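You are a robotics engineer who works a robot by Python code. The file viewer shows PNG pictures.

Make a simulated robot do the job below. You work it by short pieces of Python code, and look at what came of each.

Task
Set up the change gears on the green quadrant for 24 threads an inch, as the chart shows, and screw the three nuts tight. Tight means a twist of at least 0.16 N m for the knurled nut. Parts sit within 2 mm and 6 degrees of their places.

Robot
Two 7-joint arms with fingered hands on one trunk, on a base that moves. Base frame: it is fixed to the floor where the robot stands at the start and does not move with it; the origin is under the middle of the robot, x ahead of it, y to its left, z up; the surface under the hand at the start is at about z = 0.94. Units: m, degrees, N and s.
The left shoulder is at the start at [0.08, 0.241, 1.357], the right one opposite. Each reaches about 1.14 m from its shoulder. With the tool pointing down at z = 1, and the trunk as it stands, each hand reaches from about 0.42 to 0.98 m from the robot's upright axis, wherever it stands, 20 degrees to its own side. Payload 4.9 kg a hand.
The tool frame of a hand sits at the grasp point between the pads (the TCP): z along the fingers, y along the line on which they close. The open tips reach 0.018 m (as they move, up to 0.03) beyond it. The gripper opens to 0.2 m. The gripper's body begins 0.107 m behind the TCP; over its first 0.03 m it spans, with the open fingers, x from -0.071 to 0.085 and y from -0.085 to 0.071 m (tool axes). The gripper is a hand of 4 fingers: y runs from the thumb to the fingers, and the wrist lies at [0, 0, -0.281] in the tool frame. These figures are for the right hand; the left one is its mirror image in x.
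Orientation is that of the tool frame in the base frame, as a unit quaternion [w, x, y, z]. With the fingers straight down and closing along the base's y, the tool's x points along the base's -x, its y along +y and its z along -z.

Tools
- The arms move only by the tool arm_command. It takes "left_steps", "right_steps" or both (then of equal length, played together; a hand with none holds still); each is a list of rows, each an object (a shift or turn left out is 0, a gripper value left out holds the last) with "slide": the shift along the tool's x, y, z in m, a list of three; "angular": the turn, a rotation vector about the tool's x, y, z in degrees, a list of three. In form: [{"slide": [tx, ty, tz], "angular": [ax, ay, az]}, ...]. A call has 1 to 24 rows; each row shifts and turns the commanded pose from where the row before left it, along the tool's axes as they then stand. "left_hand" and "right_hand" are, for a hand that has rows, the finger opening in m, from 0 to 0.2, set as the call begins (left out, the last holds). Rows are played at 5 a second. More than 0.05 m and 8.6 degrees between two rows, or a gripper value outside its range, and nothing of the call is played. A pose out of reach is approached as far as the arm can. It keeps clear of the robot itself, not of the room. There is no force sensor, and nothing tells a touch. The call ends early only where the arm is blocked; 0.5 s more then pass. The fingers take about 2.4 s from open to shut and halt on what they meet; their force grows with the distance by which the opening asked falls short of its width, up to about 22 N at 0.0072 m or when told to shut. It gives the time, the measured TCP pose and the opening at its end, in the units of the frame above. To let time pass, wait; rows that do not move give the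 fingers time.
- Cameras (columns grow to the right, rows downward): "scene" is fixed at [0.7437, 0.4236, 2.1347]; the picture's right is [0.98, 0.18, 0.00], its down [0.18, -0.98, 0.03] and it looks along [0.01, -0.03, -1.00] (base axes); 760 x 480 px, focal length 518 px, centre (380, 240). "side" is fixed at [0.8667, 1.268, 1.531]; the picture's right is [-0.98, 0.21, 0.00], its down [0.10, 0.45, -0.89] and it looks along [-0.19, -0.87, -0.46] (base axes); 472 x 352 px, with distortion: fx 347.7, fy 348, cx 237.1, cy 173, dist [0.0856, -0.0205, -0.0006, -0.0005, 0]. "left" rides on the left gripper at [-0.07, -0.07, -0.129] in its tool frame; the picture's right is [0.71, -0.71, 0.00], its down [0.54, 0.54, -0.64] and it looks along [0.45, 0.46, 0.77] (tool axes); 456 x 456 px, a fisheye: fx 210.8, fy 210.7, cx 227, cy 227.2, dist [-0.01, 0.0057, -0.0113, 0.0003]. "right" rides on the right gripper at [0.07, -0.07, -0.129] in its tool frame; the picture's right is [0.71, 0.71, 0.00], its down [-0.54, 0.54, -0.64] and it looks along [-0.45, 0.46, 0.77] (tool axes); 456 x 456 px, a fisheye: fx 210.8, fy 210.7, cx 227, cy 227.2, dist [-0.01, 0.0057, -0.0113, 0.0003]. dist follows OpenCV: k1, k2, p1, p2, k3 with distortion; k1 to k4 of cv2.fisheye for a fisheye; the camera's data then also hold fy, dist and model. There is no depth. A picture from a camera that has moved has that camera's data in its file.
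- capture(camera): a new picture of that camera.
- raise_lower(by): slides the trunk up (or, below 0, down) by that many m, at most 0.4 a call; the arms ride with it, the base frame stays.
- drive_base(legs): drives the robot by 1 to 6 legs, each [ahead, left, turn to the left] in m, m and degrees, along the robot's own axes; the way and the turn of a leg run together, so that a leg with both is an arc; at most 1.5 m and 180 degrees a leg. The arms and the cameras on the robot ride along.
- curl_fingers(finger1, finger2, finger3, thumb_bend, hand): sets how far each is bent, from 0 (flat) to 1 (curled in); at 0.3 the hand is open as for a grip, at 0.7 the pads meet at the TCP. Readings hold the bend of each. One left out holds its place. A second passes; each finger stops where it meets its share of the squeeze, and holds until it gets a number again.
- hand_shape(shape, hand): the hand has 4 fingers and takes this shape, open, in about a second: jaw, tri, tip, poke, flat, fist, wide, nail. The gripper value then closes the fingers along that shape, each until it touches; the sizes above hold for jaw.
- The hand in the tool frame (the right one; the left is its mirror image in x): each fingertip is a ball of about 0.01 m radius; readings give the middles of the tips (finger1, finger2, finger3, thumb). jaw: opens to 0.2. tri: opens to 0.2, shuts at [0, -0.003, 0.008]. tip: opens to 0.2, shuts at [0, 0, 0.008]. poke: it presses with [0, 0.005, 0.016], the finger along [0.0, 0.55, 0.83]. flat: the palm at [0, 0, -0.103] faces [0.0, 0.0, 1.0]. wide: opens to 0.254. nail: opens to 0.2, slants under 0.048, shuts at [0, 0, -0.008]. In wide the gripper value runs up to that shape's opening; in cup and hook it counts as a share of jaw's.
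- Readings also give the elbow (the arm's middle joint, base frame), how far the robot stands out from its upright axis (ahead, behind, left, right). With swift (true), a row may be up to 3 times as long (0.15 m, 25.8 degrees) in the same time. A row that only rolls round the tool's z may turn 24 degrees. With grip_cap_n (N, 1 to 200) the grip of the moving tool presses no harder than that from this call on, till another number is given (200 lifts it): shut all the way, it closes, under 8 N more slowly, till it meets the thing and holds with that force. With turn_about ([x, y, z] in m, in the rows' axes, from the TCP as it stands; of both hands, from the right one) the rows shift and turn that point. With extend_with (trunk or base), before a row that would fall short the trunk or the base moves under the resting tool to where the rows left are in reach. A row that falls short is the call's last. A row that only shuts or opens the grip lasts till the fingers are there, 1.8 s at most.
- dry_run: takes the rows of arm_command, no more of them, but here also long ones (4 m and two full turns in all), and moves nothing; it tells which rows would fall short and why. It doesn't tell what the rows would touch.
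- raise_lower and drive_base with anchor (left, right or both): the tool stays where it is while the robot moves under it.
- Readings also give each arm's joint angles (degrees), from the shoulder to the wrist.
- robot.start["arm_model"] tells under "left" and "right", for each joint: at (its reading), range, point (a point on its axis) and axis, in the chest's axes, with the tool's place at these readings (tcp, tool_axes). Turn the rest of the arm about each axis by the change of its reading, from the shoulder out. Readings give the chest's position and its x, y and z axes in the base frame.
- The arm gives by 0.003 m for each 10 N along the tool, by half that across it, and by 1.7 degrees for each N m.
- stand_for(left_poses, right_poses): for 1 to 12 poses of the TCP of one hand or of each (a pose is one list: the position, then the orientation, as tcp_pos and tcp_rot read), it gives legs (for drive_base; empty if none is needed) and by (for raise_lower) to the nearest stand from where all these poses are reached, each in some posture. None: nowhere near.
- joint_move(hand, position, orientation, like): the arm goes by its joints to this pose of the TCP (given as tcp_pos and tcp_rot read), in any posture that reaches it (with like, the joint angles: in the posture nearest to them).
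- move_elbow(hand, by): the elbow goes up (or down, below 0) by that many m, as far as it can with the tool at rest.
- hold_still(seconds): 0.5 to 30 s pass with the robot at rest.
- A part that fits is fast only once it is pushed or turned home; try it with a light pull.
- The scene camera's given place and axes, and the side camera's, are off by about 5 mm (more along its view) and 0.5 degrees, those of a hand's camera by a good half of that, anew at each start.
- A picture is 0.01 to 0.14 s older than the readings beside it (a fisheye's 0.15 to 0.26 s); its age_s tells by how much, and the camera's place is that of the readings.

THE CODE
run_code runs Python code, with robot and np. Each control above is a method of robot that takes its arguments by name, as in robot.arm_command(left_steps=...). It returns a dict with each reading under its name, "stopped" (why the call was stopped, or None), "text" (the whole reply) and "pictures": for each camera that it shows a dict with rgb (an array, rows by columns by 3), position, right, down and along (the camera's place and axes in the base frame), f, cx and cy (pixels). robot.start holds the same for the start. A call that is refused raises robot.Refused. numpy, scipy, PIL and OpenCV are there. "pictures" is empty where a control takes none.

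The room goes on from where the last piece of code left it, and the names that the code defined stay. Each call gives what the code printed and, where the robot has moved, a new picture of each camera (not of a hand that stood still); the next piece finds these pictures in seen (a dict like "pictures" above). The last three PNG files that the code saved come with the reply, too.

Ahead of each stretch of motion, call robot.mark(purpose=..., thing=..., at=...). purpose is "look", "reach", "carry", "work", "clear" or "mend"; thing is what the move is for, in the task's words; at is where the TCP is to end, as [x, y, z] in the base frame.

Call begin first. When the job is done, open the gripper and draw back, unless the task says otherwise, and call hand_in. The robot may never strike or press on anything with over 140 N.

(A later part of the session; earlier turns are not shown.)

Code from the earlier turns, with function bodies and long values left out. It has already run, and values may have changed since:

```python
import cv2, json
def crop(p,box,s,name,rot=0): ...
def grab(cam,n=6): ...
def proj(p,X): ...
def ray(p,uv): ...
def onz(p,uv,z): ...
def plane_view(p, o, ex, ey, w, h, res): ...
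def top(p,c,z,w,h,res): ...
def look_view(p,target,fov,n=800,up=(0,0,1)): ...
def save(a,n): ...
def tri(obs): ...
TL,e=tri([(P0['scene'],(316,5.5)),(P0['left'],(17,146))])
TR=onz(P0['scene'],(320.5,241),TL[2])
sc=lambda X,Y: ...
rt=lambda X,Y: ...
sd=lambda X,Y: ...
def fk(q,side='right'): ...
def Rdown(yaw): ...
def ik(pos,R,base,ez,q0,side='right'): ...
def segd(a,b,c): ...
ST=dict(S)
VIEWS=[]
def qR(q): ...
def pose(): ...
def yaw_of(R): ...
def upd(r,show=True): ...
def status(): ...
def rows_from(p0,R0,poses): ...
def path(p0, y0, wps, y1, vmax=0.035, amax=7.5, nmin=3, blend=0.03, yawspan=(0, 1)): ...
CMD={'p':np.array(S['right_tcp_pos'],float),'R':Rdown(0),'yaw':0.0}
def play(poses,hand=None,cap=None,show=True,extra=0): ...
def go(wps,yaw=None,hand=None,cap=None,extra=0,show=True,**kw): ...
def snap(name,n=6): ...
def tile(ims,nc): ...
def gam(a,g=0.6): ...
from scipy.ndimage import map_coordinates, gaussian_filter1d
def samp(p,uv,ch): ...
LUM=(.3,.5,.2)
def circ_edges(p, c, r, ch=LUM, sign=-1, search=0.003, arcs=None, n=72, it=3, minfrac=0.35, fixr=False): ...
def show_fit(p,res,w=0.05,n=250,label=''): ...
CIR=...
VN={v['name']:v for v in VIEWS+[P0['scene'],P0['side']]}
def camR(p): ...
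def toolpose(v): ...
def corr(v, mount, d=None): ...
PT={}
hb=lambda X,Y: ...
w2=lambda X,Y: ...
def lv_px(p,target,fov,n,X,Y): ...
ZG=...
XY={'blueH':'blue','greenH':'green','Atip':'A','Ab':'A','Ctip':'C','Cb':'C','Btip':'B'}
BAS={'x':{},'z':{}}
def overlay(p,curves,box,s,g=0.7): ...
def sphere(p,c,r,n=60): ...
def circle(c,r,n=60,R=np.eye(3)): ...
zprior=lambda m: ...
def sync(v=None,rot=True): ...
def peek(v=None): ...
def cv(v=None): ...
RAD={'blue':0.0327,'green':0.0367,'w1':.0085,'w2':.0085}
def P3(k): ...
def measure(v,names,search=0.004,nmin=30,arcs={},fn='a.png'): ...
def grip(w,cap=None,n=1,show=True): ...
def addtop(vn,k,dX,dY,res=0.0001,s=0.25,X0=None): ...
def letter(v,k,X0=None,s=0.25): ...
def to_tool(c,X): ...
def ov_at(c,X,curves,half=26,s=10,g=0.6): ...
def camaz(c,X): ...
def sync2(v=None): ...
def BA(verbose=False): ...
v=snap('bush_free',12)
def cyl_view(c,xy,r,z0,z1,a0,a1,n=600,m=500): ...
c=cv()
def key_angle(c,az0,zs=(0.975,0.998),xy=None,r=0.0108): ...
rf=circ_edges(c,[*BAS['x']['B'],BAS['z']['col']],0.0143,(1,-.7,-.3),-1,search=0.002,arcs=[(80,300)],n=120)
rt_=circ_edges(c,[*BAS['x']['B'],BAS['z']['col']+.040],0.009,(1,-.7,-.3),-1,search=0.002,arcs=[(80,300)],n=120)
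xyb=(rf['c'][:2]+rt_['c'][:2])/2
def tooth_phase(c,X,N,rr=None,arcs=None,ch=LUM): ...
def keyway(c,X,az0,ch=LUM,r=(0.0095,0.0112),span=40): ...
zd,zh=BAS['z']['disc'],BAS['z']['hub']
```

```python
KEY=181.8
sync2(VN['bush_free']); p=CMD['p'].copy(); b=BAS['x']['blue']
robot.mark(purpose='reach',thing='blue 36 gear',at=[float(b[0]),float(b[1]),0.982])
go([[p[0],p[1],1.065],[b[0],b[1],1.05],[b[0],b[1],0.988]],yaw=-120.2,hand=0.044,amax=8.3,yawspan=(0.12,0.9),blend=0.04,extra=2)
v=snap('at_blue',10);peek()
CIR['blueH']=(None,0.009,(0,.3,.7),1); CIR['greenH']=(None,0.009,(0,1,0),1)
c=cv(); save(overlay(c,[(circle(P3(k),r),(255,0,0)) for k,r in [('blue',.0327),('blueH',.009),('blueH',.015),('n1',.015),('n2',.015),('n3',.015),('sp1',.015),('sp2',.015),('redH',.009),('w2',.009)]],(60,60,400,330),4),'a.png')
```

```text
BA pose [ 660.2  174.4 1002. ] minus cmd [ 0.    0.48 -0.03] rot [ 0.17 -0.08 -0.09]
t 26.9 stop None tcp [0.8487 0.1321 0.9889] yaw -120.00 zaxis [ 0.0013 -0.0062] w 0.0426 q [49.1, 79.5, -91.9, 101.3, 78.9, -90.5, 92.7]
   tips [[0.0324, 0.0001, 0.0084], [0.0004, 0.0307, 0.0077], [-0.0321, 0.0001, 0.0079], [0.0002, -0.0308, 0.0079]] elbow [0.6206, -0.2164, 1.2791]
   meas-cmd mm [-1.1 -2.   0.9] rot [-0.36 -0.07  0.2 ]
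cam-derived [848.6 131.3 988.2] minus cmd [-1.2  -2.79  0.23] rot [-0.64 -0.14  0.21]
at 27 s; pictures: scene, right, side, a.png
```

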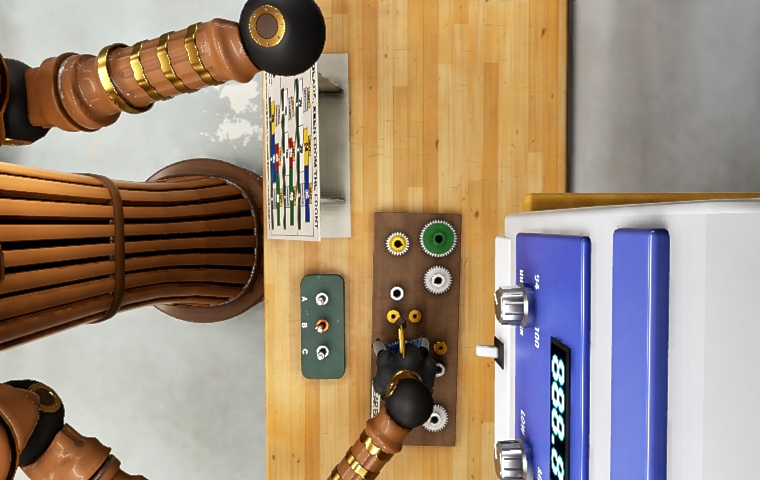

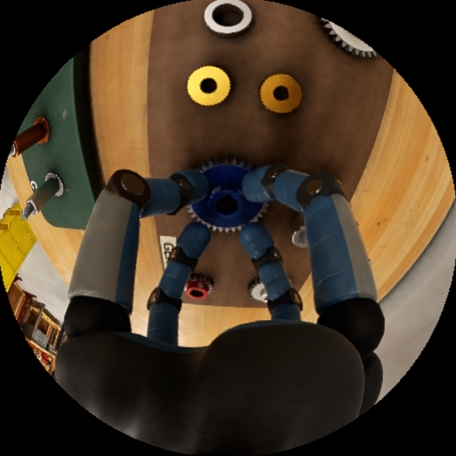

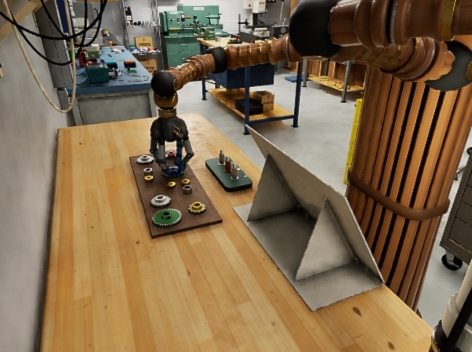

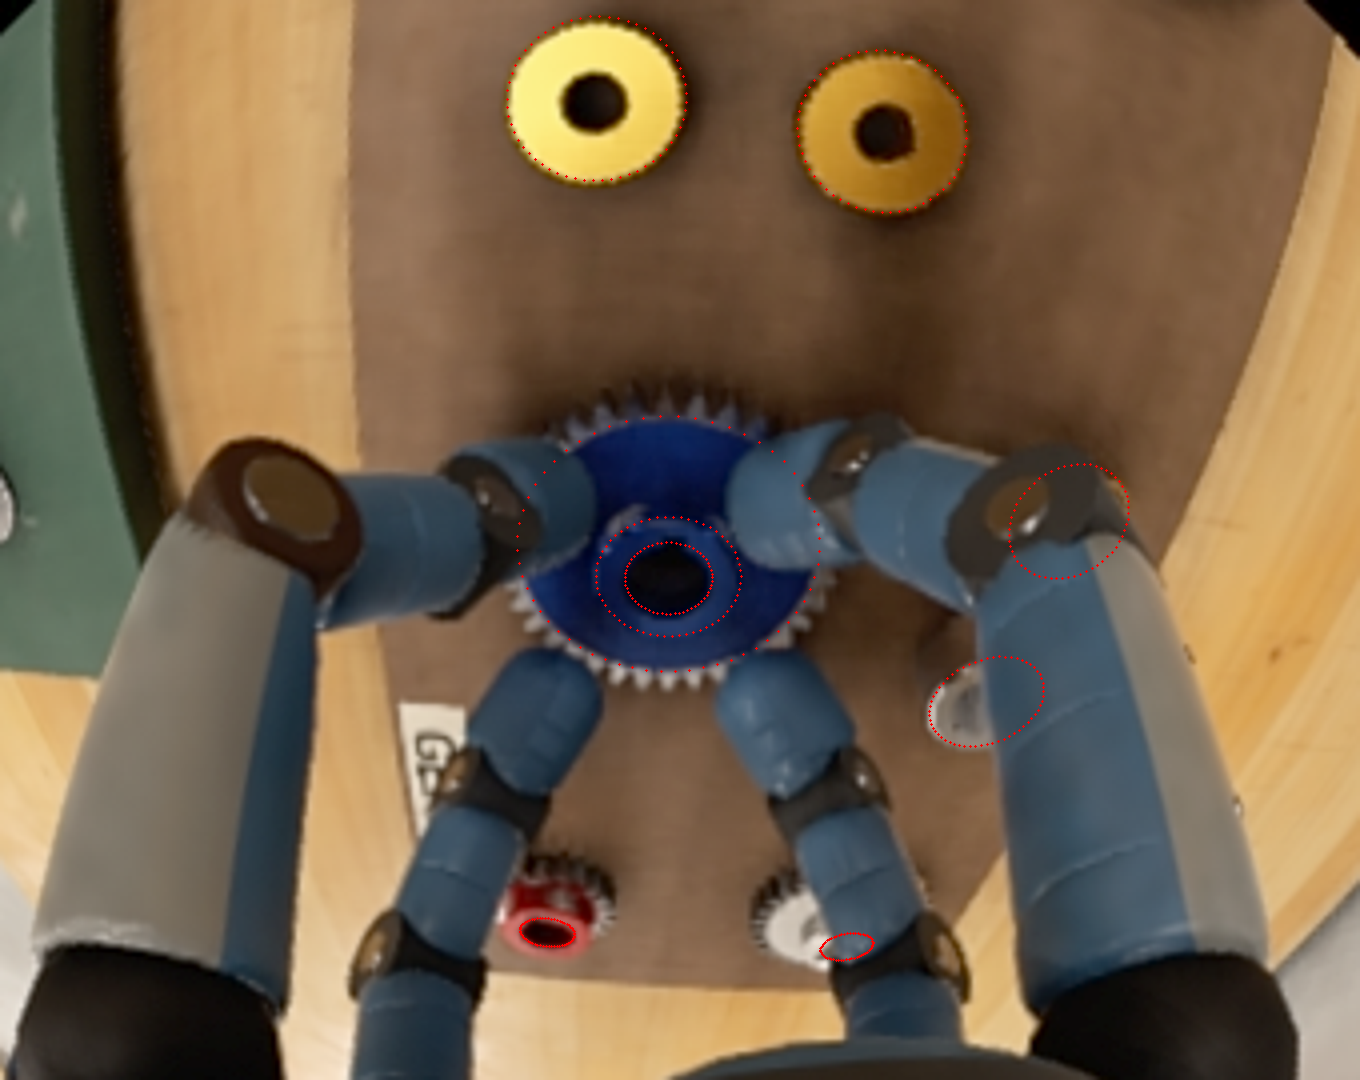

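```python
RAD.update(blueH=0.009,greenH=0.009,redH=0.0087,yellowH=0.0087)
measure(v,['n1','n2','blue','blueH','redH','sp1','Cb'],search=0.002,fn='b.png',arcs={'Cb':[(-80,160)]})
BA(True); sync2()
c=cv(); print(tooth_phase(c,P3('blue'),36,arcs=[(80,130),(220,350)]))
b=BAS['x']['blue']
go([b[0],b[1],BAS['z']['disc']+0.0178],yaw=-120.2,vmax=0.004,extra=0)
grip(0.0,12,3)
v=snap('grip_blue',10);peek()
c=cv(); save(overlay(c,[(circle(P3(k),r),(255,0,0)) for k,r in [('blue',.0327),('blueH',.009),('blueH',.015),('n1',.015),('n2',.015),('redH',.009)]],(160,140,300,260),8,0.5),'a.png')
```

```text
n1 d [-0.1 -0.8] r 14.4 72 0.12 True
n2 d [ 0.4 -0.4] r 14.6 72 0.21 True
blue d [-0.2 -0.2] r 32.3 44 0.25 True
blueH d [-0.2 -1.2] r 9.2 67 0.18 True
redH d [ 0.2 -1.3] r 8.9 60 0.33 True
sp1 d [ 0.1 -0.8] r 14.5 55 0.14 True
Cb d [ 1.1 -0.6] r 14.0 47 0.23 True
mount mm [ 2.3   0.33 -0.27] deg [-0.21 -0.03 -0.24] sd [0.73 0.73 0.49] [0.1  0.08 0.16] rms 0.48
{'A': [646.6, 233.0], 'B': [658.2, 173.7], 'C': [669.0, 114.5], 'LA': [606.1, 225.9], 'LB': [617.3, 166.8], 'LC': [628.5, 107.8], 'blue': [849.6, 133.8], 'bush': [923.4, 229.2], 'c1': [729.9, 448.0], 'c2': [927.1, 478.4], 'c3': [1008.7, -53.4], 'c4': [812.0, -82.7], 'green': [883.4, 414.2], 'n1': [813.2, 222.2], 'n2': [861.6, 231.2], 'n3': [932.6, 169.4], 'redH': [847.8, -9.2], 'sp1': [811.8, 275.9], 'sp2': [934.8, 119.9], 'w1': [898.6, 321.1], 'w2': [947.0, 6.5], 'yellowH': [793.9, 387.4]}
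{'brd': (949.8, 1.3), 'bush': (995.1, 0.9), 'col': (965.7, 1.0), 'disc': (963.6, 1.0), 'hub': (972.8, 0.9), 'nut': (966.1, 0.9), 'plate': (963.3, 1.0), 'sp': (972.5, 0.9), 'tip': (1019.1, 0.9)}
  hover_bush [-0.27 -0.95 -0.84] [-0.01  0.04 -0.09]
  at_bush [-0.83 -0.88  3.55] [-0.06  0.02  0.06]
  grip_bush [-0.31  0.19 -0.39] [-0.01  0.01  0.06]
  bush_hoverB [-1.36 -0.33 -0.22] [0.01 0.02 0.  ]
  bush_aboveB [0.14 0.69 0.61] [ 0.01  0.   -0.  ]
  bush_down [0.79 0.17 0.18] [-0.   -0.    0.01]
  bush_free [0.76 0.16 0.17] [-0.01 -0.   -0.06]
  at_blue [-0.    0.29 -0.23] [-0.    0.03 -0.  ]
BA pose [848.6 131.6 988. ] minus cmd [-1.21 -2.5  -0.  ] rot [-0.64 -0.11  0.21]
(5.51, 11.4)
t 27.9 stop None tcp [0.8511 0.1344 0.9822] yaw -120.41 zaxis [-0.0047  0.0042] w 0.0426 q [49.1, 78.7, -91.9, 100.8, 78.7, -90.0, 92.7]
   tips [[0.0324, 0.0001, 0.0084], [0.0004, 0.0307, 0.0077], [-0.0321, 0.0001, 0.0079], [0.0002, -0.0308, 0.0079]] elbow [0.6207, -0.2144, 1.2687]
   meas-cmd mm [1.47 0.55 0.77] rot [ 0.24  0.27 -0.21]
t 29.6 stop None tcp [0.8499 0.1336 0.9827] yaw -120.51 zaxis [-0.0047  0.0042] w 0.0218 q [49.2, 78.7, -91.8, 100.8, 78.7, -90.0, 92.7]
   tips [[0.0202, -0.0001, 0.0072], [0.0003, 0.0219, 0.0077], [-0.0217, -0.0002, 0.0081], [0.0003, -0.0216, 0.0091]] elbow [0.6173, -0.217, 1.2732]
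cam-derived [851.4 134.9 983.4] minus cmd [1.72 1.05 2.01] rot [ 0.24  0.14 -0.22]
at 30 s; pictures: scene, right, side, b.png, a.png
```

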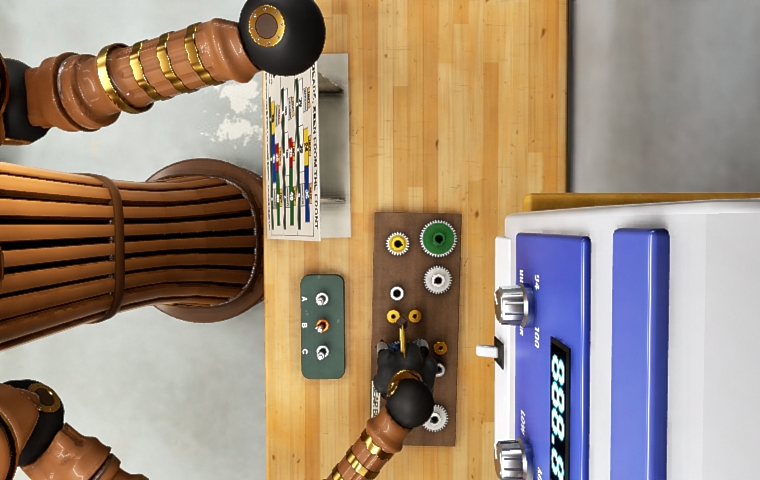

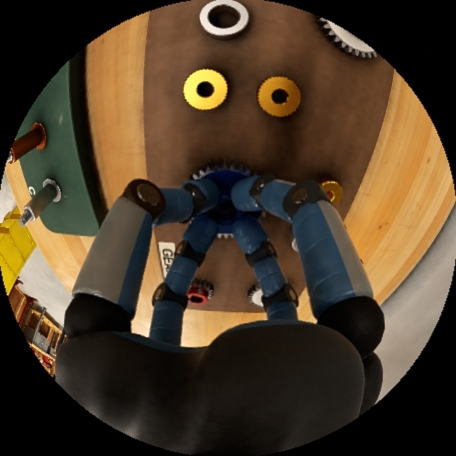

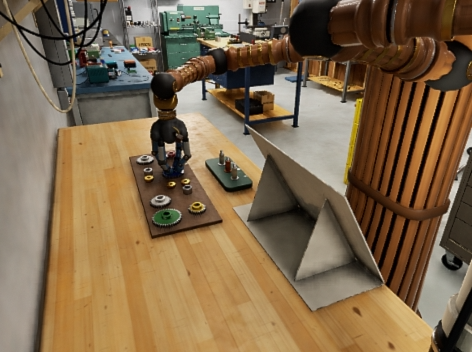

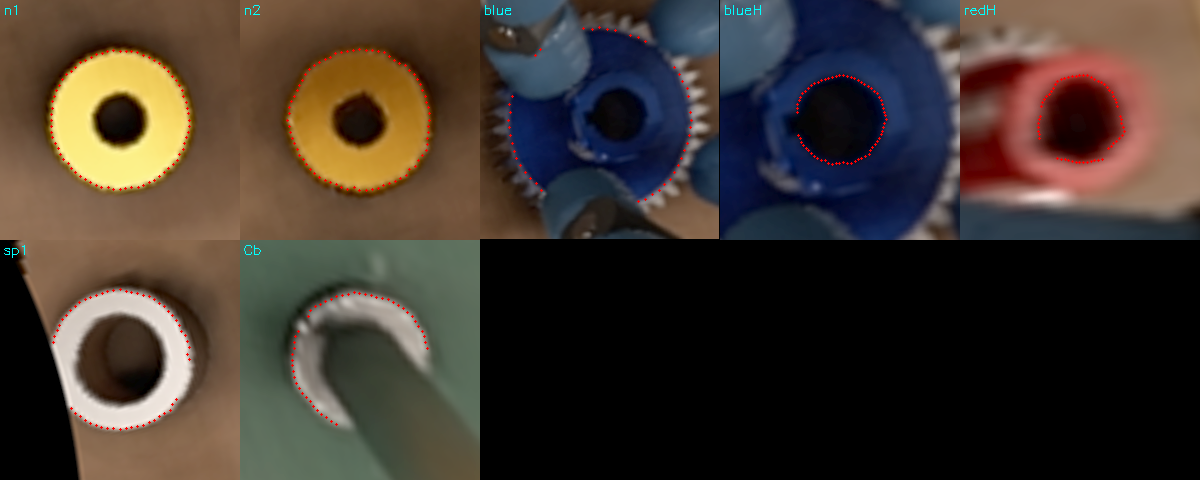

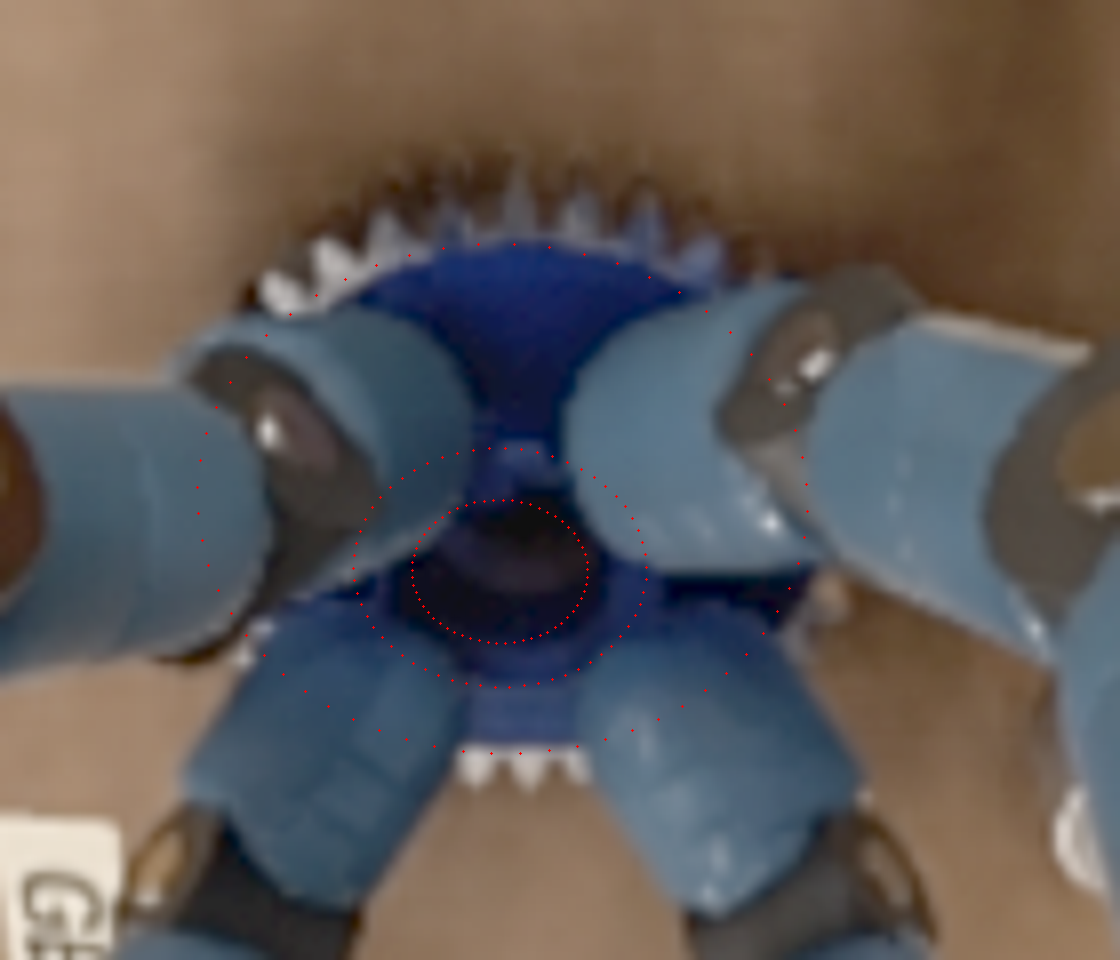

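```python
measure(v,['n1','n2','sp1','Cb','redH'],search=0.002,fn=None,arcs={'Cb':[(-80,160)],'redH':[(200,400)]})
BA(); c=cv(); print(np.round(c['tp']*1e3,2),np.round(CMD['p']*1e3,2))
def gear_in_hand(c,N,zt,ch,sg=1,near=24,far=9,search=0.002,rr=None):
    X=c['tp']+c['TR']@np.array([0,0,zt]); az=camaz(c,X); rr=rr or N*0.001-0.0035
    arcs=[(az-near,az+near),(az+180-far,az+180+far)]
    r_=circ_edges(c,X,rr,ch,sg,search=search,arcs=arcs,n=360,minfrac=0.2)
    return r_,az
zt=c['tp'][2]-BAS['z']['disc']
r_,az=gear_in_hand(c,36,zt,(1,0,-1)); print(np.round(to_tool(c,r_['c'])*1e3,2),r_['r'],r_['n'],np.round(r_['c']-P3('blue'),4))
print(tooth_phase(c,r_['c'],36,arcs=[(az-30,az+30)]),tooth_phase(c,r_['c'],36,arcs=[(az+170,az+190)]))
save(show_fit(c,r_,0.09,700),'a.png')
```

```text
n1 d [2.1 0.9] r 14.5 72 0.12 True
n2 d [2.4 1.1] r 14.7 72 0.2 True
sp1 d [2.  1.3] r 14.6 59 0.19 True
Cb d [ 1.6 -0.2] r 14.2 44 0.19 True
redH d [ 2.2 -0.9] r 8.8 33 0.21 True
mount mm [ 1.8   0.05 -0.26] deg [-0.23 -0.04 -0.32] sd [0.69 0.71 0.49] [0.1  0.08 0.16] rms 0.49
  bush_free [0.79 0.28 0.26] [-0.01 -0.01 -0.04]
  at_blue [ 0.65  0.71 -0.06] [ 0.01  0.03 -0.  ]
  grip_blue [-1.52 -0.57 -0.75] [ 0.    0.   -0.02]
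[849.83 134.33 982.69] [849.63 133.85 981.43]
[ 0.57  0.28 18.85] 0.03244853146186647 60 [0.0004 0.0008 0.    ]
(6.65, 6.0) (4.84, 22.4)
at 30 s; pictures: a.png
```

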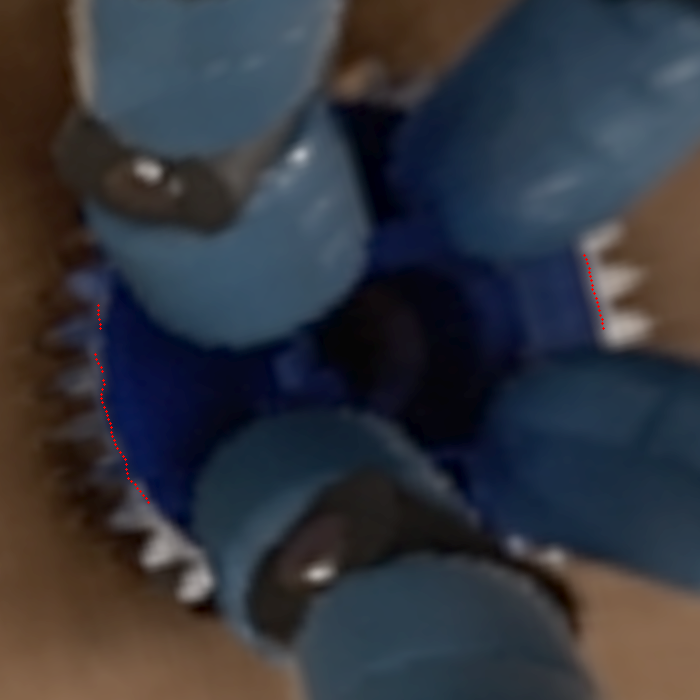

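```python
Bp=BAS['x']['B']
robot.mark(purpose='carry',thing='blue 36 gear onto the keyed bush on B',at=[float(Bp[0]),float(Bp[1]),0.996])
p=CMD['p'].copy()
go([p[0],p[1],p[2]+0.03],vmax=0.008,extra=1)
v=snap('lift_blue',8);peek(); c=cv()
save(overlay(c,[(circle(c['tp']+c['TR']@np.array([0.0005,0.0003,zt]),0.0325,60,c['TR']),(255,0,0))],(160,140,300,260),8,0.5),'a.png')
```

```text
t 31.5 stop None tcp [0.8501 0.135  1.0119] yaw -120.51 zaxis [-0.0047  0.0042] w 0.0195 q [49.2, 80.8, -90.0, 101.7, 81.1, -91.6, 93.3]
   tips [[0.0167, -0.0006, 0.0057], [0.0002, 0.0178, 0.0058], [-0.017, -0.0012, 0.0067], [-0.0002, -0.0149, 0.0057]] elbow [0.6207, -0.2163, 1.2898]
   meas-cmd mm [0.47 1.15 0.47] rot [ 0.24  0.27 -0.31]
cam-derived [ 850.4  134.9 1011.3] minus cmd [ 0.78  1.1  -0.12] rot [ 0.21  0.12 -0.4 ]
at 32 s; pictures: scene, right, side, a.png
```

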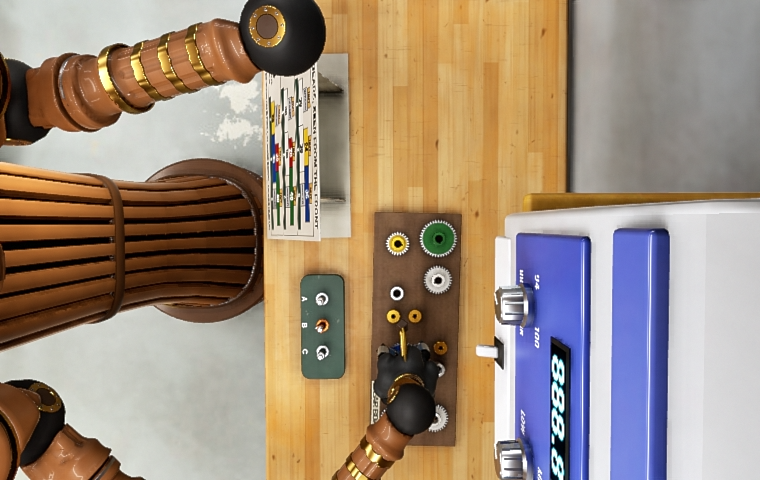

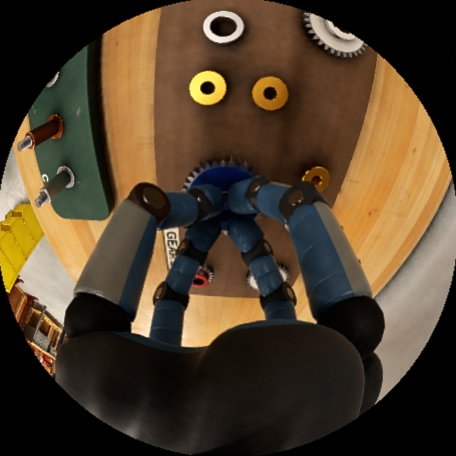

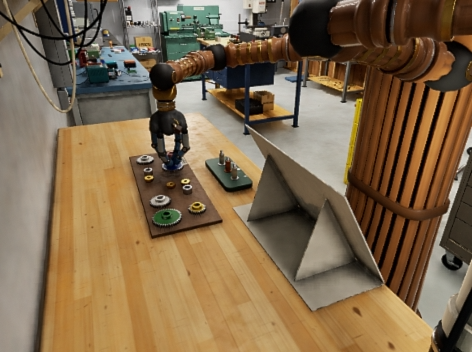

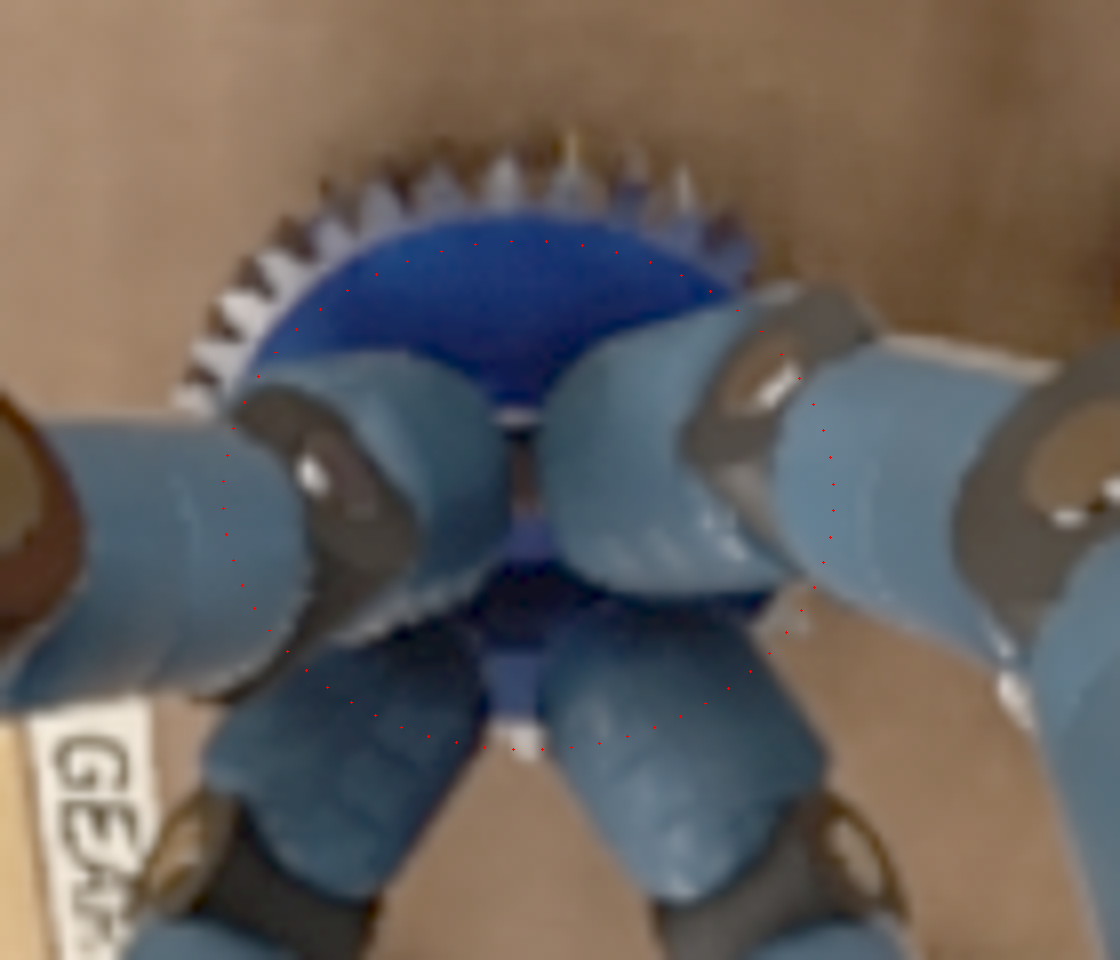

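```python
ims=[]
for vn in ['at_blue','grip_blue','lift_blue','grip_bush']:
    cc=cv(VN.get(vn) or VIEWS[-1])
    # view on the plane of finger1's side face, tool y=-0.011
    im=plane_view(cc,cc['tp']+cc['TR']@np.array([0.04,-0.011,-0.01]),cc['TR'][:,0],cc['TR'][:,2],0.09,0.09,0.00015)
    im=gam(im,0.55).copy()
    for xx in np.arange(0,0.085,0.01):
        for zz in np.arange(-0.05,0.035,0.01): cv2.circle(im,(int((xx-0.04+.045)/.00015),int((zz+.01+.045)/.00015)),2,(255,255,0) if abs(zz)>1e-6 and abs(xx)>1e-6 else (255,0,0),-1)
    t=cc['tips'][0]; cv2.circle(im,(int((t[0]+.005)/.00015),int((t[2]+.055)/.00015)),int(0.01/.00015),(0,255,0),1)
    ims.append(im)
save(tile(ims,2),'a.png')
s=grab('side',8); crop(s,(145,120,205,185),14,'b.png')
print(ST['right_bend'])
```

```text
[0.68, 0.68, 0.68, 0.67]
at 32 s; pictures: a.png, b.png
```

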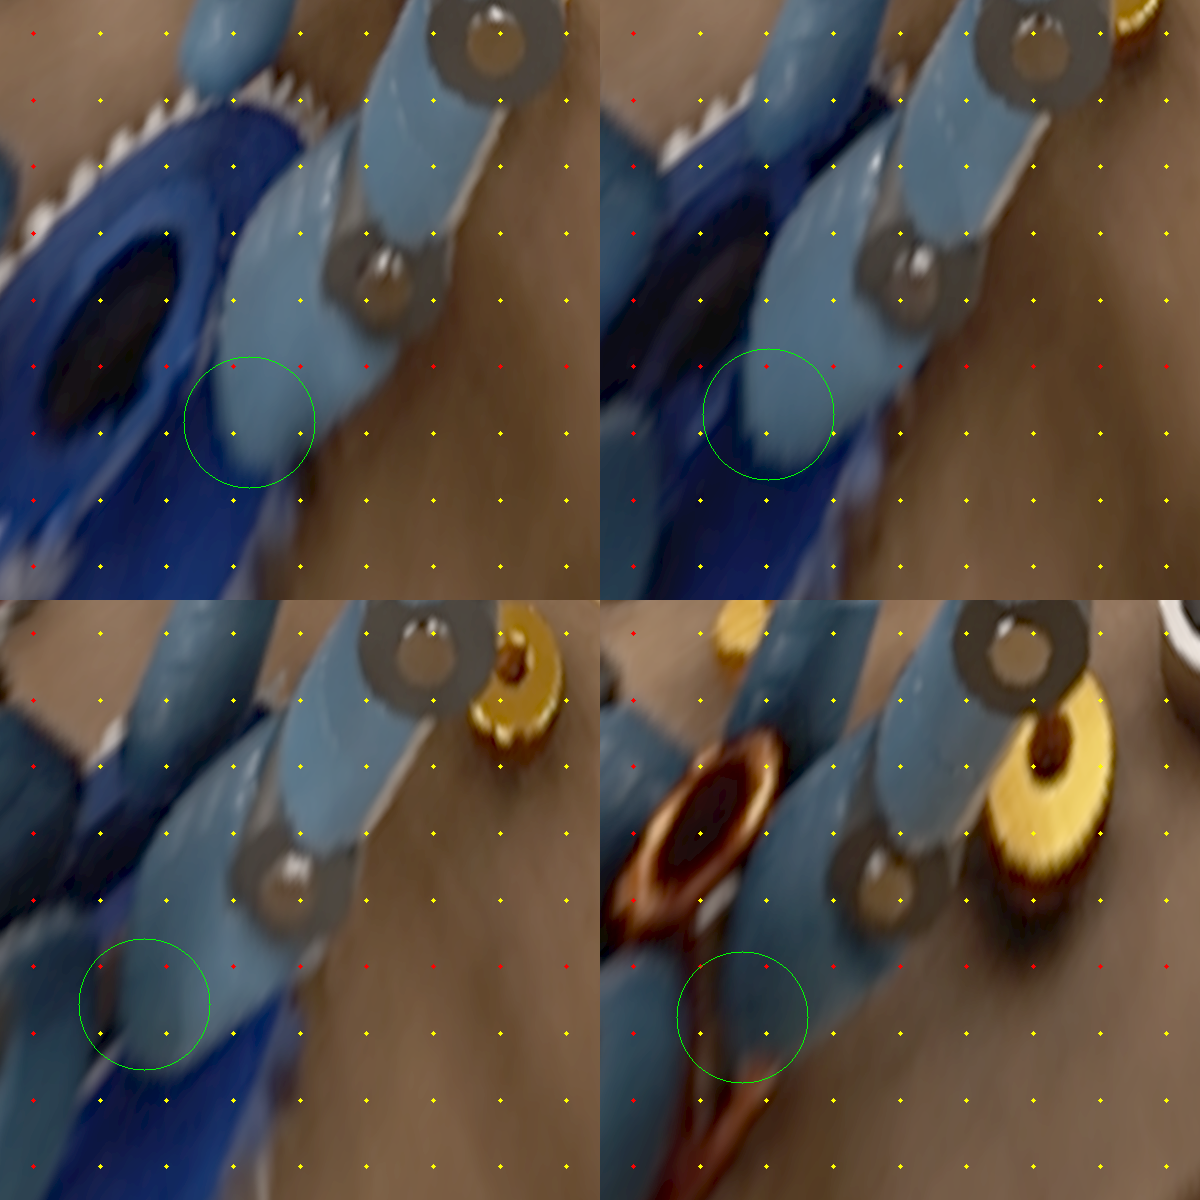

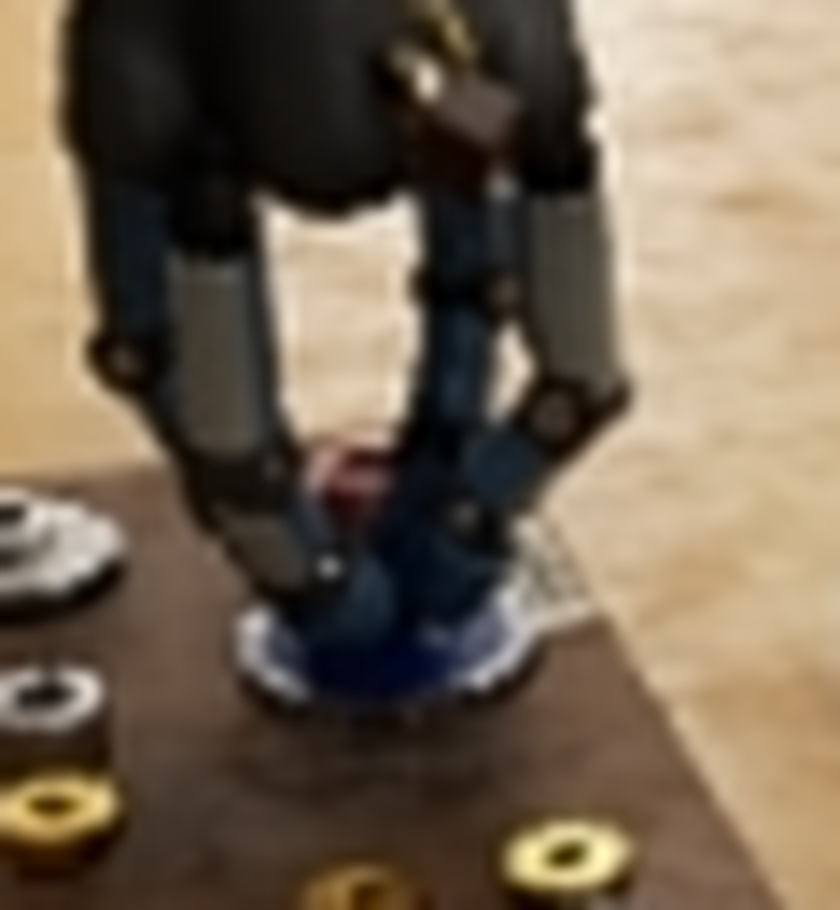

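```python
v=VIEWS[-1]
measure(v,['n1','n2','sp1','Cb','n3'],search=0.003,fn=None,arcs={'Cb':[(-80,160)],'n3':[(-60,150)]})
BA(); c=cv()
for z in (0.022,0.024,0.026):
    r_,az=gear_in_hand(c,36,z,(1,0,-1),near=45,far=4,search=0.003); print(z,np.round(to_tool(c,r_['c'])*1e3,2),round(r_['r']*1e3,2),r_['n'],round(r_['rms'],2))
sync2()
robot.mark(purpose='mend',thing='blue 36 gear, slipping at the hub, back onto the board',at=[float(CMD['p'][0]),float(CMD['p'][1]),0.987])
p=CMD['p'].copy()
go([p[0],p[1],BAS['z']['disc']+0.0235],vmax=0.008,extra=1)
v=snap('down_blue',6)
grip(0.064,None,2)
v=snap('free_blue',10);peek()
measure(v,['n1','n2','sp1','Cb'],search=0.003,fn=None,arcs={'Cb':[(-80,160)]})
BA(); c=cv()
r_=circ_edges(c,P3('blue'),0.0325,(1,0,-1),1,search=0.004); print(np.round(r_['c']*1e3,2),r_['r'],r_['n'],tooth_phase(c,r_['c'],36,arcs=[(80,130),(220,350)]))
save(overlay(c,[(circle(P3('blue'),0.0325),(255,0,0))],(160,140,300,260),8,0.5),'a.png')
```

```text
n1 d [-0.1  0.7] r 14.4 72 0.11 True
n2 d [-0.1  0.7] r 14.5 72 0.19 True
sp1 d [0.  0.6] r 14.6 71 0.2 True
Cb d [0.1 1.1] r 14.0 46 0.25 True
n3 d [-0.5  1.6] r 14.3 21 0.14 False
mount mm [ 1.68  0.16 -0.27] deg [-0.23 -0.04 -0.33] sd [0.64 0.65 0.49] [0.09 0.08 0.15] rms 0.48
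  at_blue [ 0.61  0.92 -0.09] [ 0.    0.03 -0.01]
  grip_blue [-1.56 -0.36 -0.78] [ 0.    0.   -0.03]
  lift_blue [ 0.07 -0.48  0.24] [-0.    0.    0.03]
0.022 [ 1.01 -1.02 22.01] 32.81 91 0.21
0.024 [ 0.08 -0.1  24.  ] 33.24 91 0.21
0.026 [-0.85  0.8  26.  ] 33.68 91 0.22
BA pose [ 850.5  134.5 1011.5] minus cmd [0.85 0.62 0.12] rot [ 0.21  0.12 -0.38]
t 33.0 stop None tcp [0.8502 0.1351 0.988 ] yaw -120.41 zaxis [0.0005 0.0072] w 0.0194 q [49.3, 79.0, -91.4, 101.3, 78.8, -90.3, 93.0]
   tips [[0.0167, -0.0006, 0.0057], [0.0002, 0.0178, 0.0058], [-0.017, -0.0012, 0.0067], [-0.0002, -0.0149, 0.0057]] elbow [0.617, -0.2162, 1.2735]
   meas-cmd mm [-0.27  0.64  0.62] rot [ 0.41 -0.03  0.17]
t 34.2 stop None tcp [0.8504 0.1353 0.9882] yaw -120.41 zaxis [0.0005 0.0072] w 0.0639 q [49.2, 79.0, -91.4, 101.2, 78.8, -90.3, 92.9]
   tips [[0.0417, -0.0009, 0.008], [0.0004, 0.0426, 0.0081], [-0.042, 0.0005, 0.008], [-0.0006, -0.0419, 0.0079]] elbow [0.617, -0.2162, 1.2735]
cam-derived [851.1 135.  988.8] minus cmd [0.64 0.57 1.44] rot [ 0.23 -0.23  0.05]
n1 d [ 0.2 -0. ] r 14.5 72 0.11 True
n2 d [0.5 0. ] r 14.6 71 0.16 True
sp1 d [0.3 0.4] r 14.5 67 0.16 True
Cb d [-0.5 -0.6] r 14.2 47 0.23 True
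mount mm [ 1.62  0.09 -0.27] deg [-0.24 -0.04 -0.34] sd [0.61 0.62 0.49] [0.09 0.08 0.14] rms 0.48
  grip_blue [-1.48 -0.33 -0.65] [ 0.    0.   -0.03]
  lift_blue [ 0.14 -0.46  0.36] [0.   0.   0.02]
  free_blue [-0.22 -0.03 -0.66] [-0.01 -0.01  0.01]
[849.45 136.17 964.01] 0.03222659127107391 57 (6.92, 15.3)
at 34 s; pictures: scene, right, side, a.png
```

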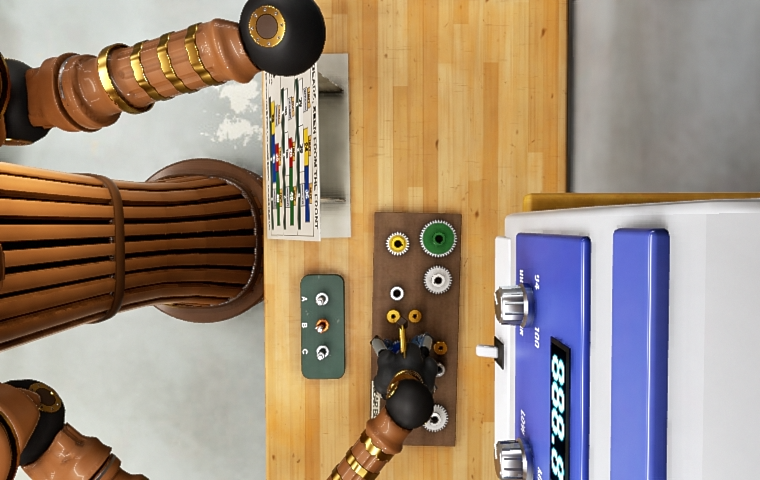

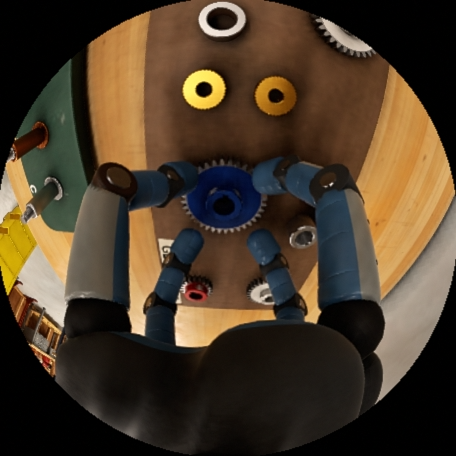

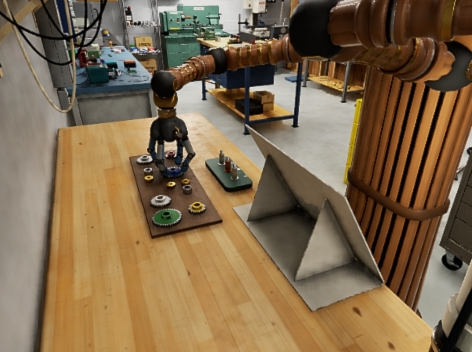

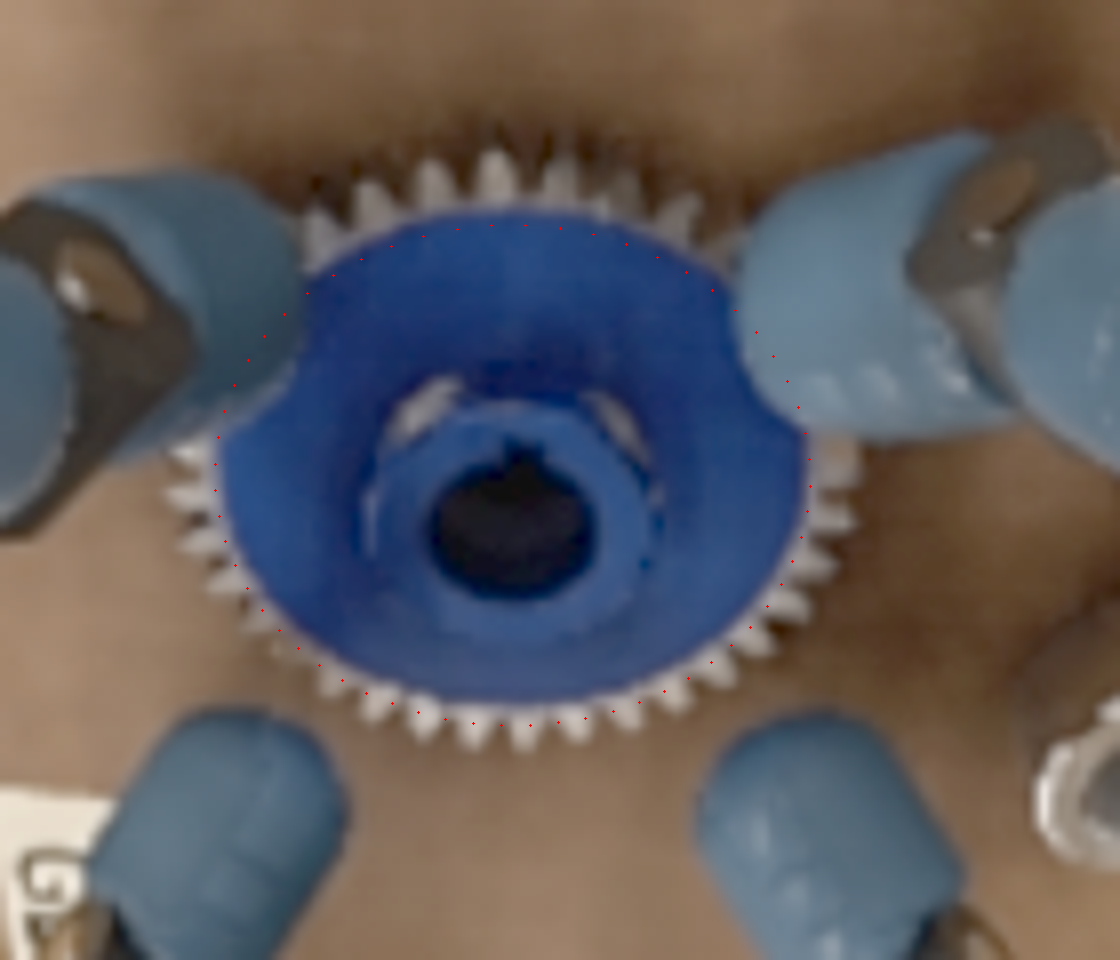

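```python
BLUE=dict(xy=r_['c'][:2].copy(),key=96.9)
def chart_clear(poses):
    ch=[np.array([0.500,0.346,0.964]),TR,TL,np.array([0.420,0.749,0.964])]
    u=np.linspace(0,1,40)[:,None,None];w=np.linspace(0,1,40)[None,:,None]
    C=((1-u)*(1-w)*ch[0]+u*(1-w)*ch[1]+u*w*ch[2]+(1-u)*w*ch[3]).reshape(-1,3)
    sp=[((0.078,-0.078,-0.14),0.03),((0,0,-0.125),0.085),((0,0,-0.06),0.09),((0,0,-0.21),0.055),((0,0,-0.281),0.065)]
    out=[]
    for c_,r in sp: out.append(min(np.linalg.norm(C-(p+Rdown(y)@np.array(c_)),axis=1).min()-r for p,y in poses))
    return np.round(out,3)
sync2(); p=CMD['p'].copy(); b=BAS['x']['yellowH']
wps=[[p[0],p[1],1.035],[b[0],b[1],1.035],[b[0],b[1],0.977]]
print(chart_clear(path(p,CMD['yaw'],wps,-117.75,blend=0.035)))
robot.mark(purpose='reach',thing='yellow 24 gear',at=[float(b[0]),float(b[1]),0.971])
go(wps,yaw=-117.75,blend=0.035,extra=2)
v=snap('at_yellow',10);peek()
CIR['yellow']=(None,0.0205,(.5,.5,-1),-1); XY['yellow']='yellowH'; ZG['yellow']='disc'
c=cv(); save(overlay(c,[(circle(P3(k),r),(255,0,0)) for k,r in [('yellow',.0205),('yellowH',.009),('yellowH',.015),('green',.0365),('n1',.015),('n2',.015),('sp1',.015),('w1',.009),('c1',.001),('c2',.001)]],(60,60,400,330),4),'a.png')
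```

```text
BA pose [850.9 135.  988.2] minus cmd [0.42 0.55 0.78] rot [ 0.22 -0.24  0.06]
[0.113 0.076 0.101 0.094 0.092]
t 37.1 stop None tcp [0.7935 0.3886 0.9763] yaw -117.84 zaxis [-0.0051 -0.0031] w 0.0631 q [21.4, 78.5, -90.7, 92.4, 78.4, -89.9, 109.3]
   tips [[0.0417, -0.0009, 0.008], [0.0001, 0.0414, 0.0092], [-0.042, 0.0005, 0.008], [-0.0006, -0.0419, 0.0079]] elbow [0.6884, -0.0158, 1.2701]
   meas-cmd mm [-0.42  1.2  -0.7 ] rot [-0.18  0.29 -0.09]
cam-derived [792.8 388.7 976.4] minus cmd [-1.15  1.28 -0.65] rot [-0.26  0.14  0.06]
at 37 s; pictures: scene, right, side, a.png
```

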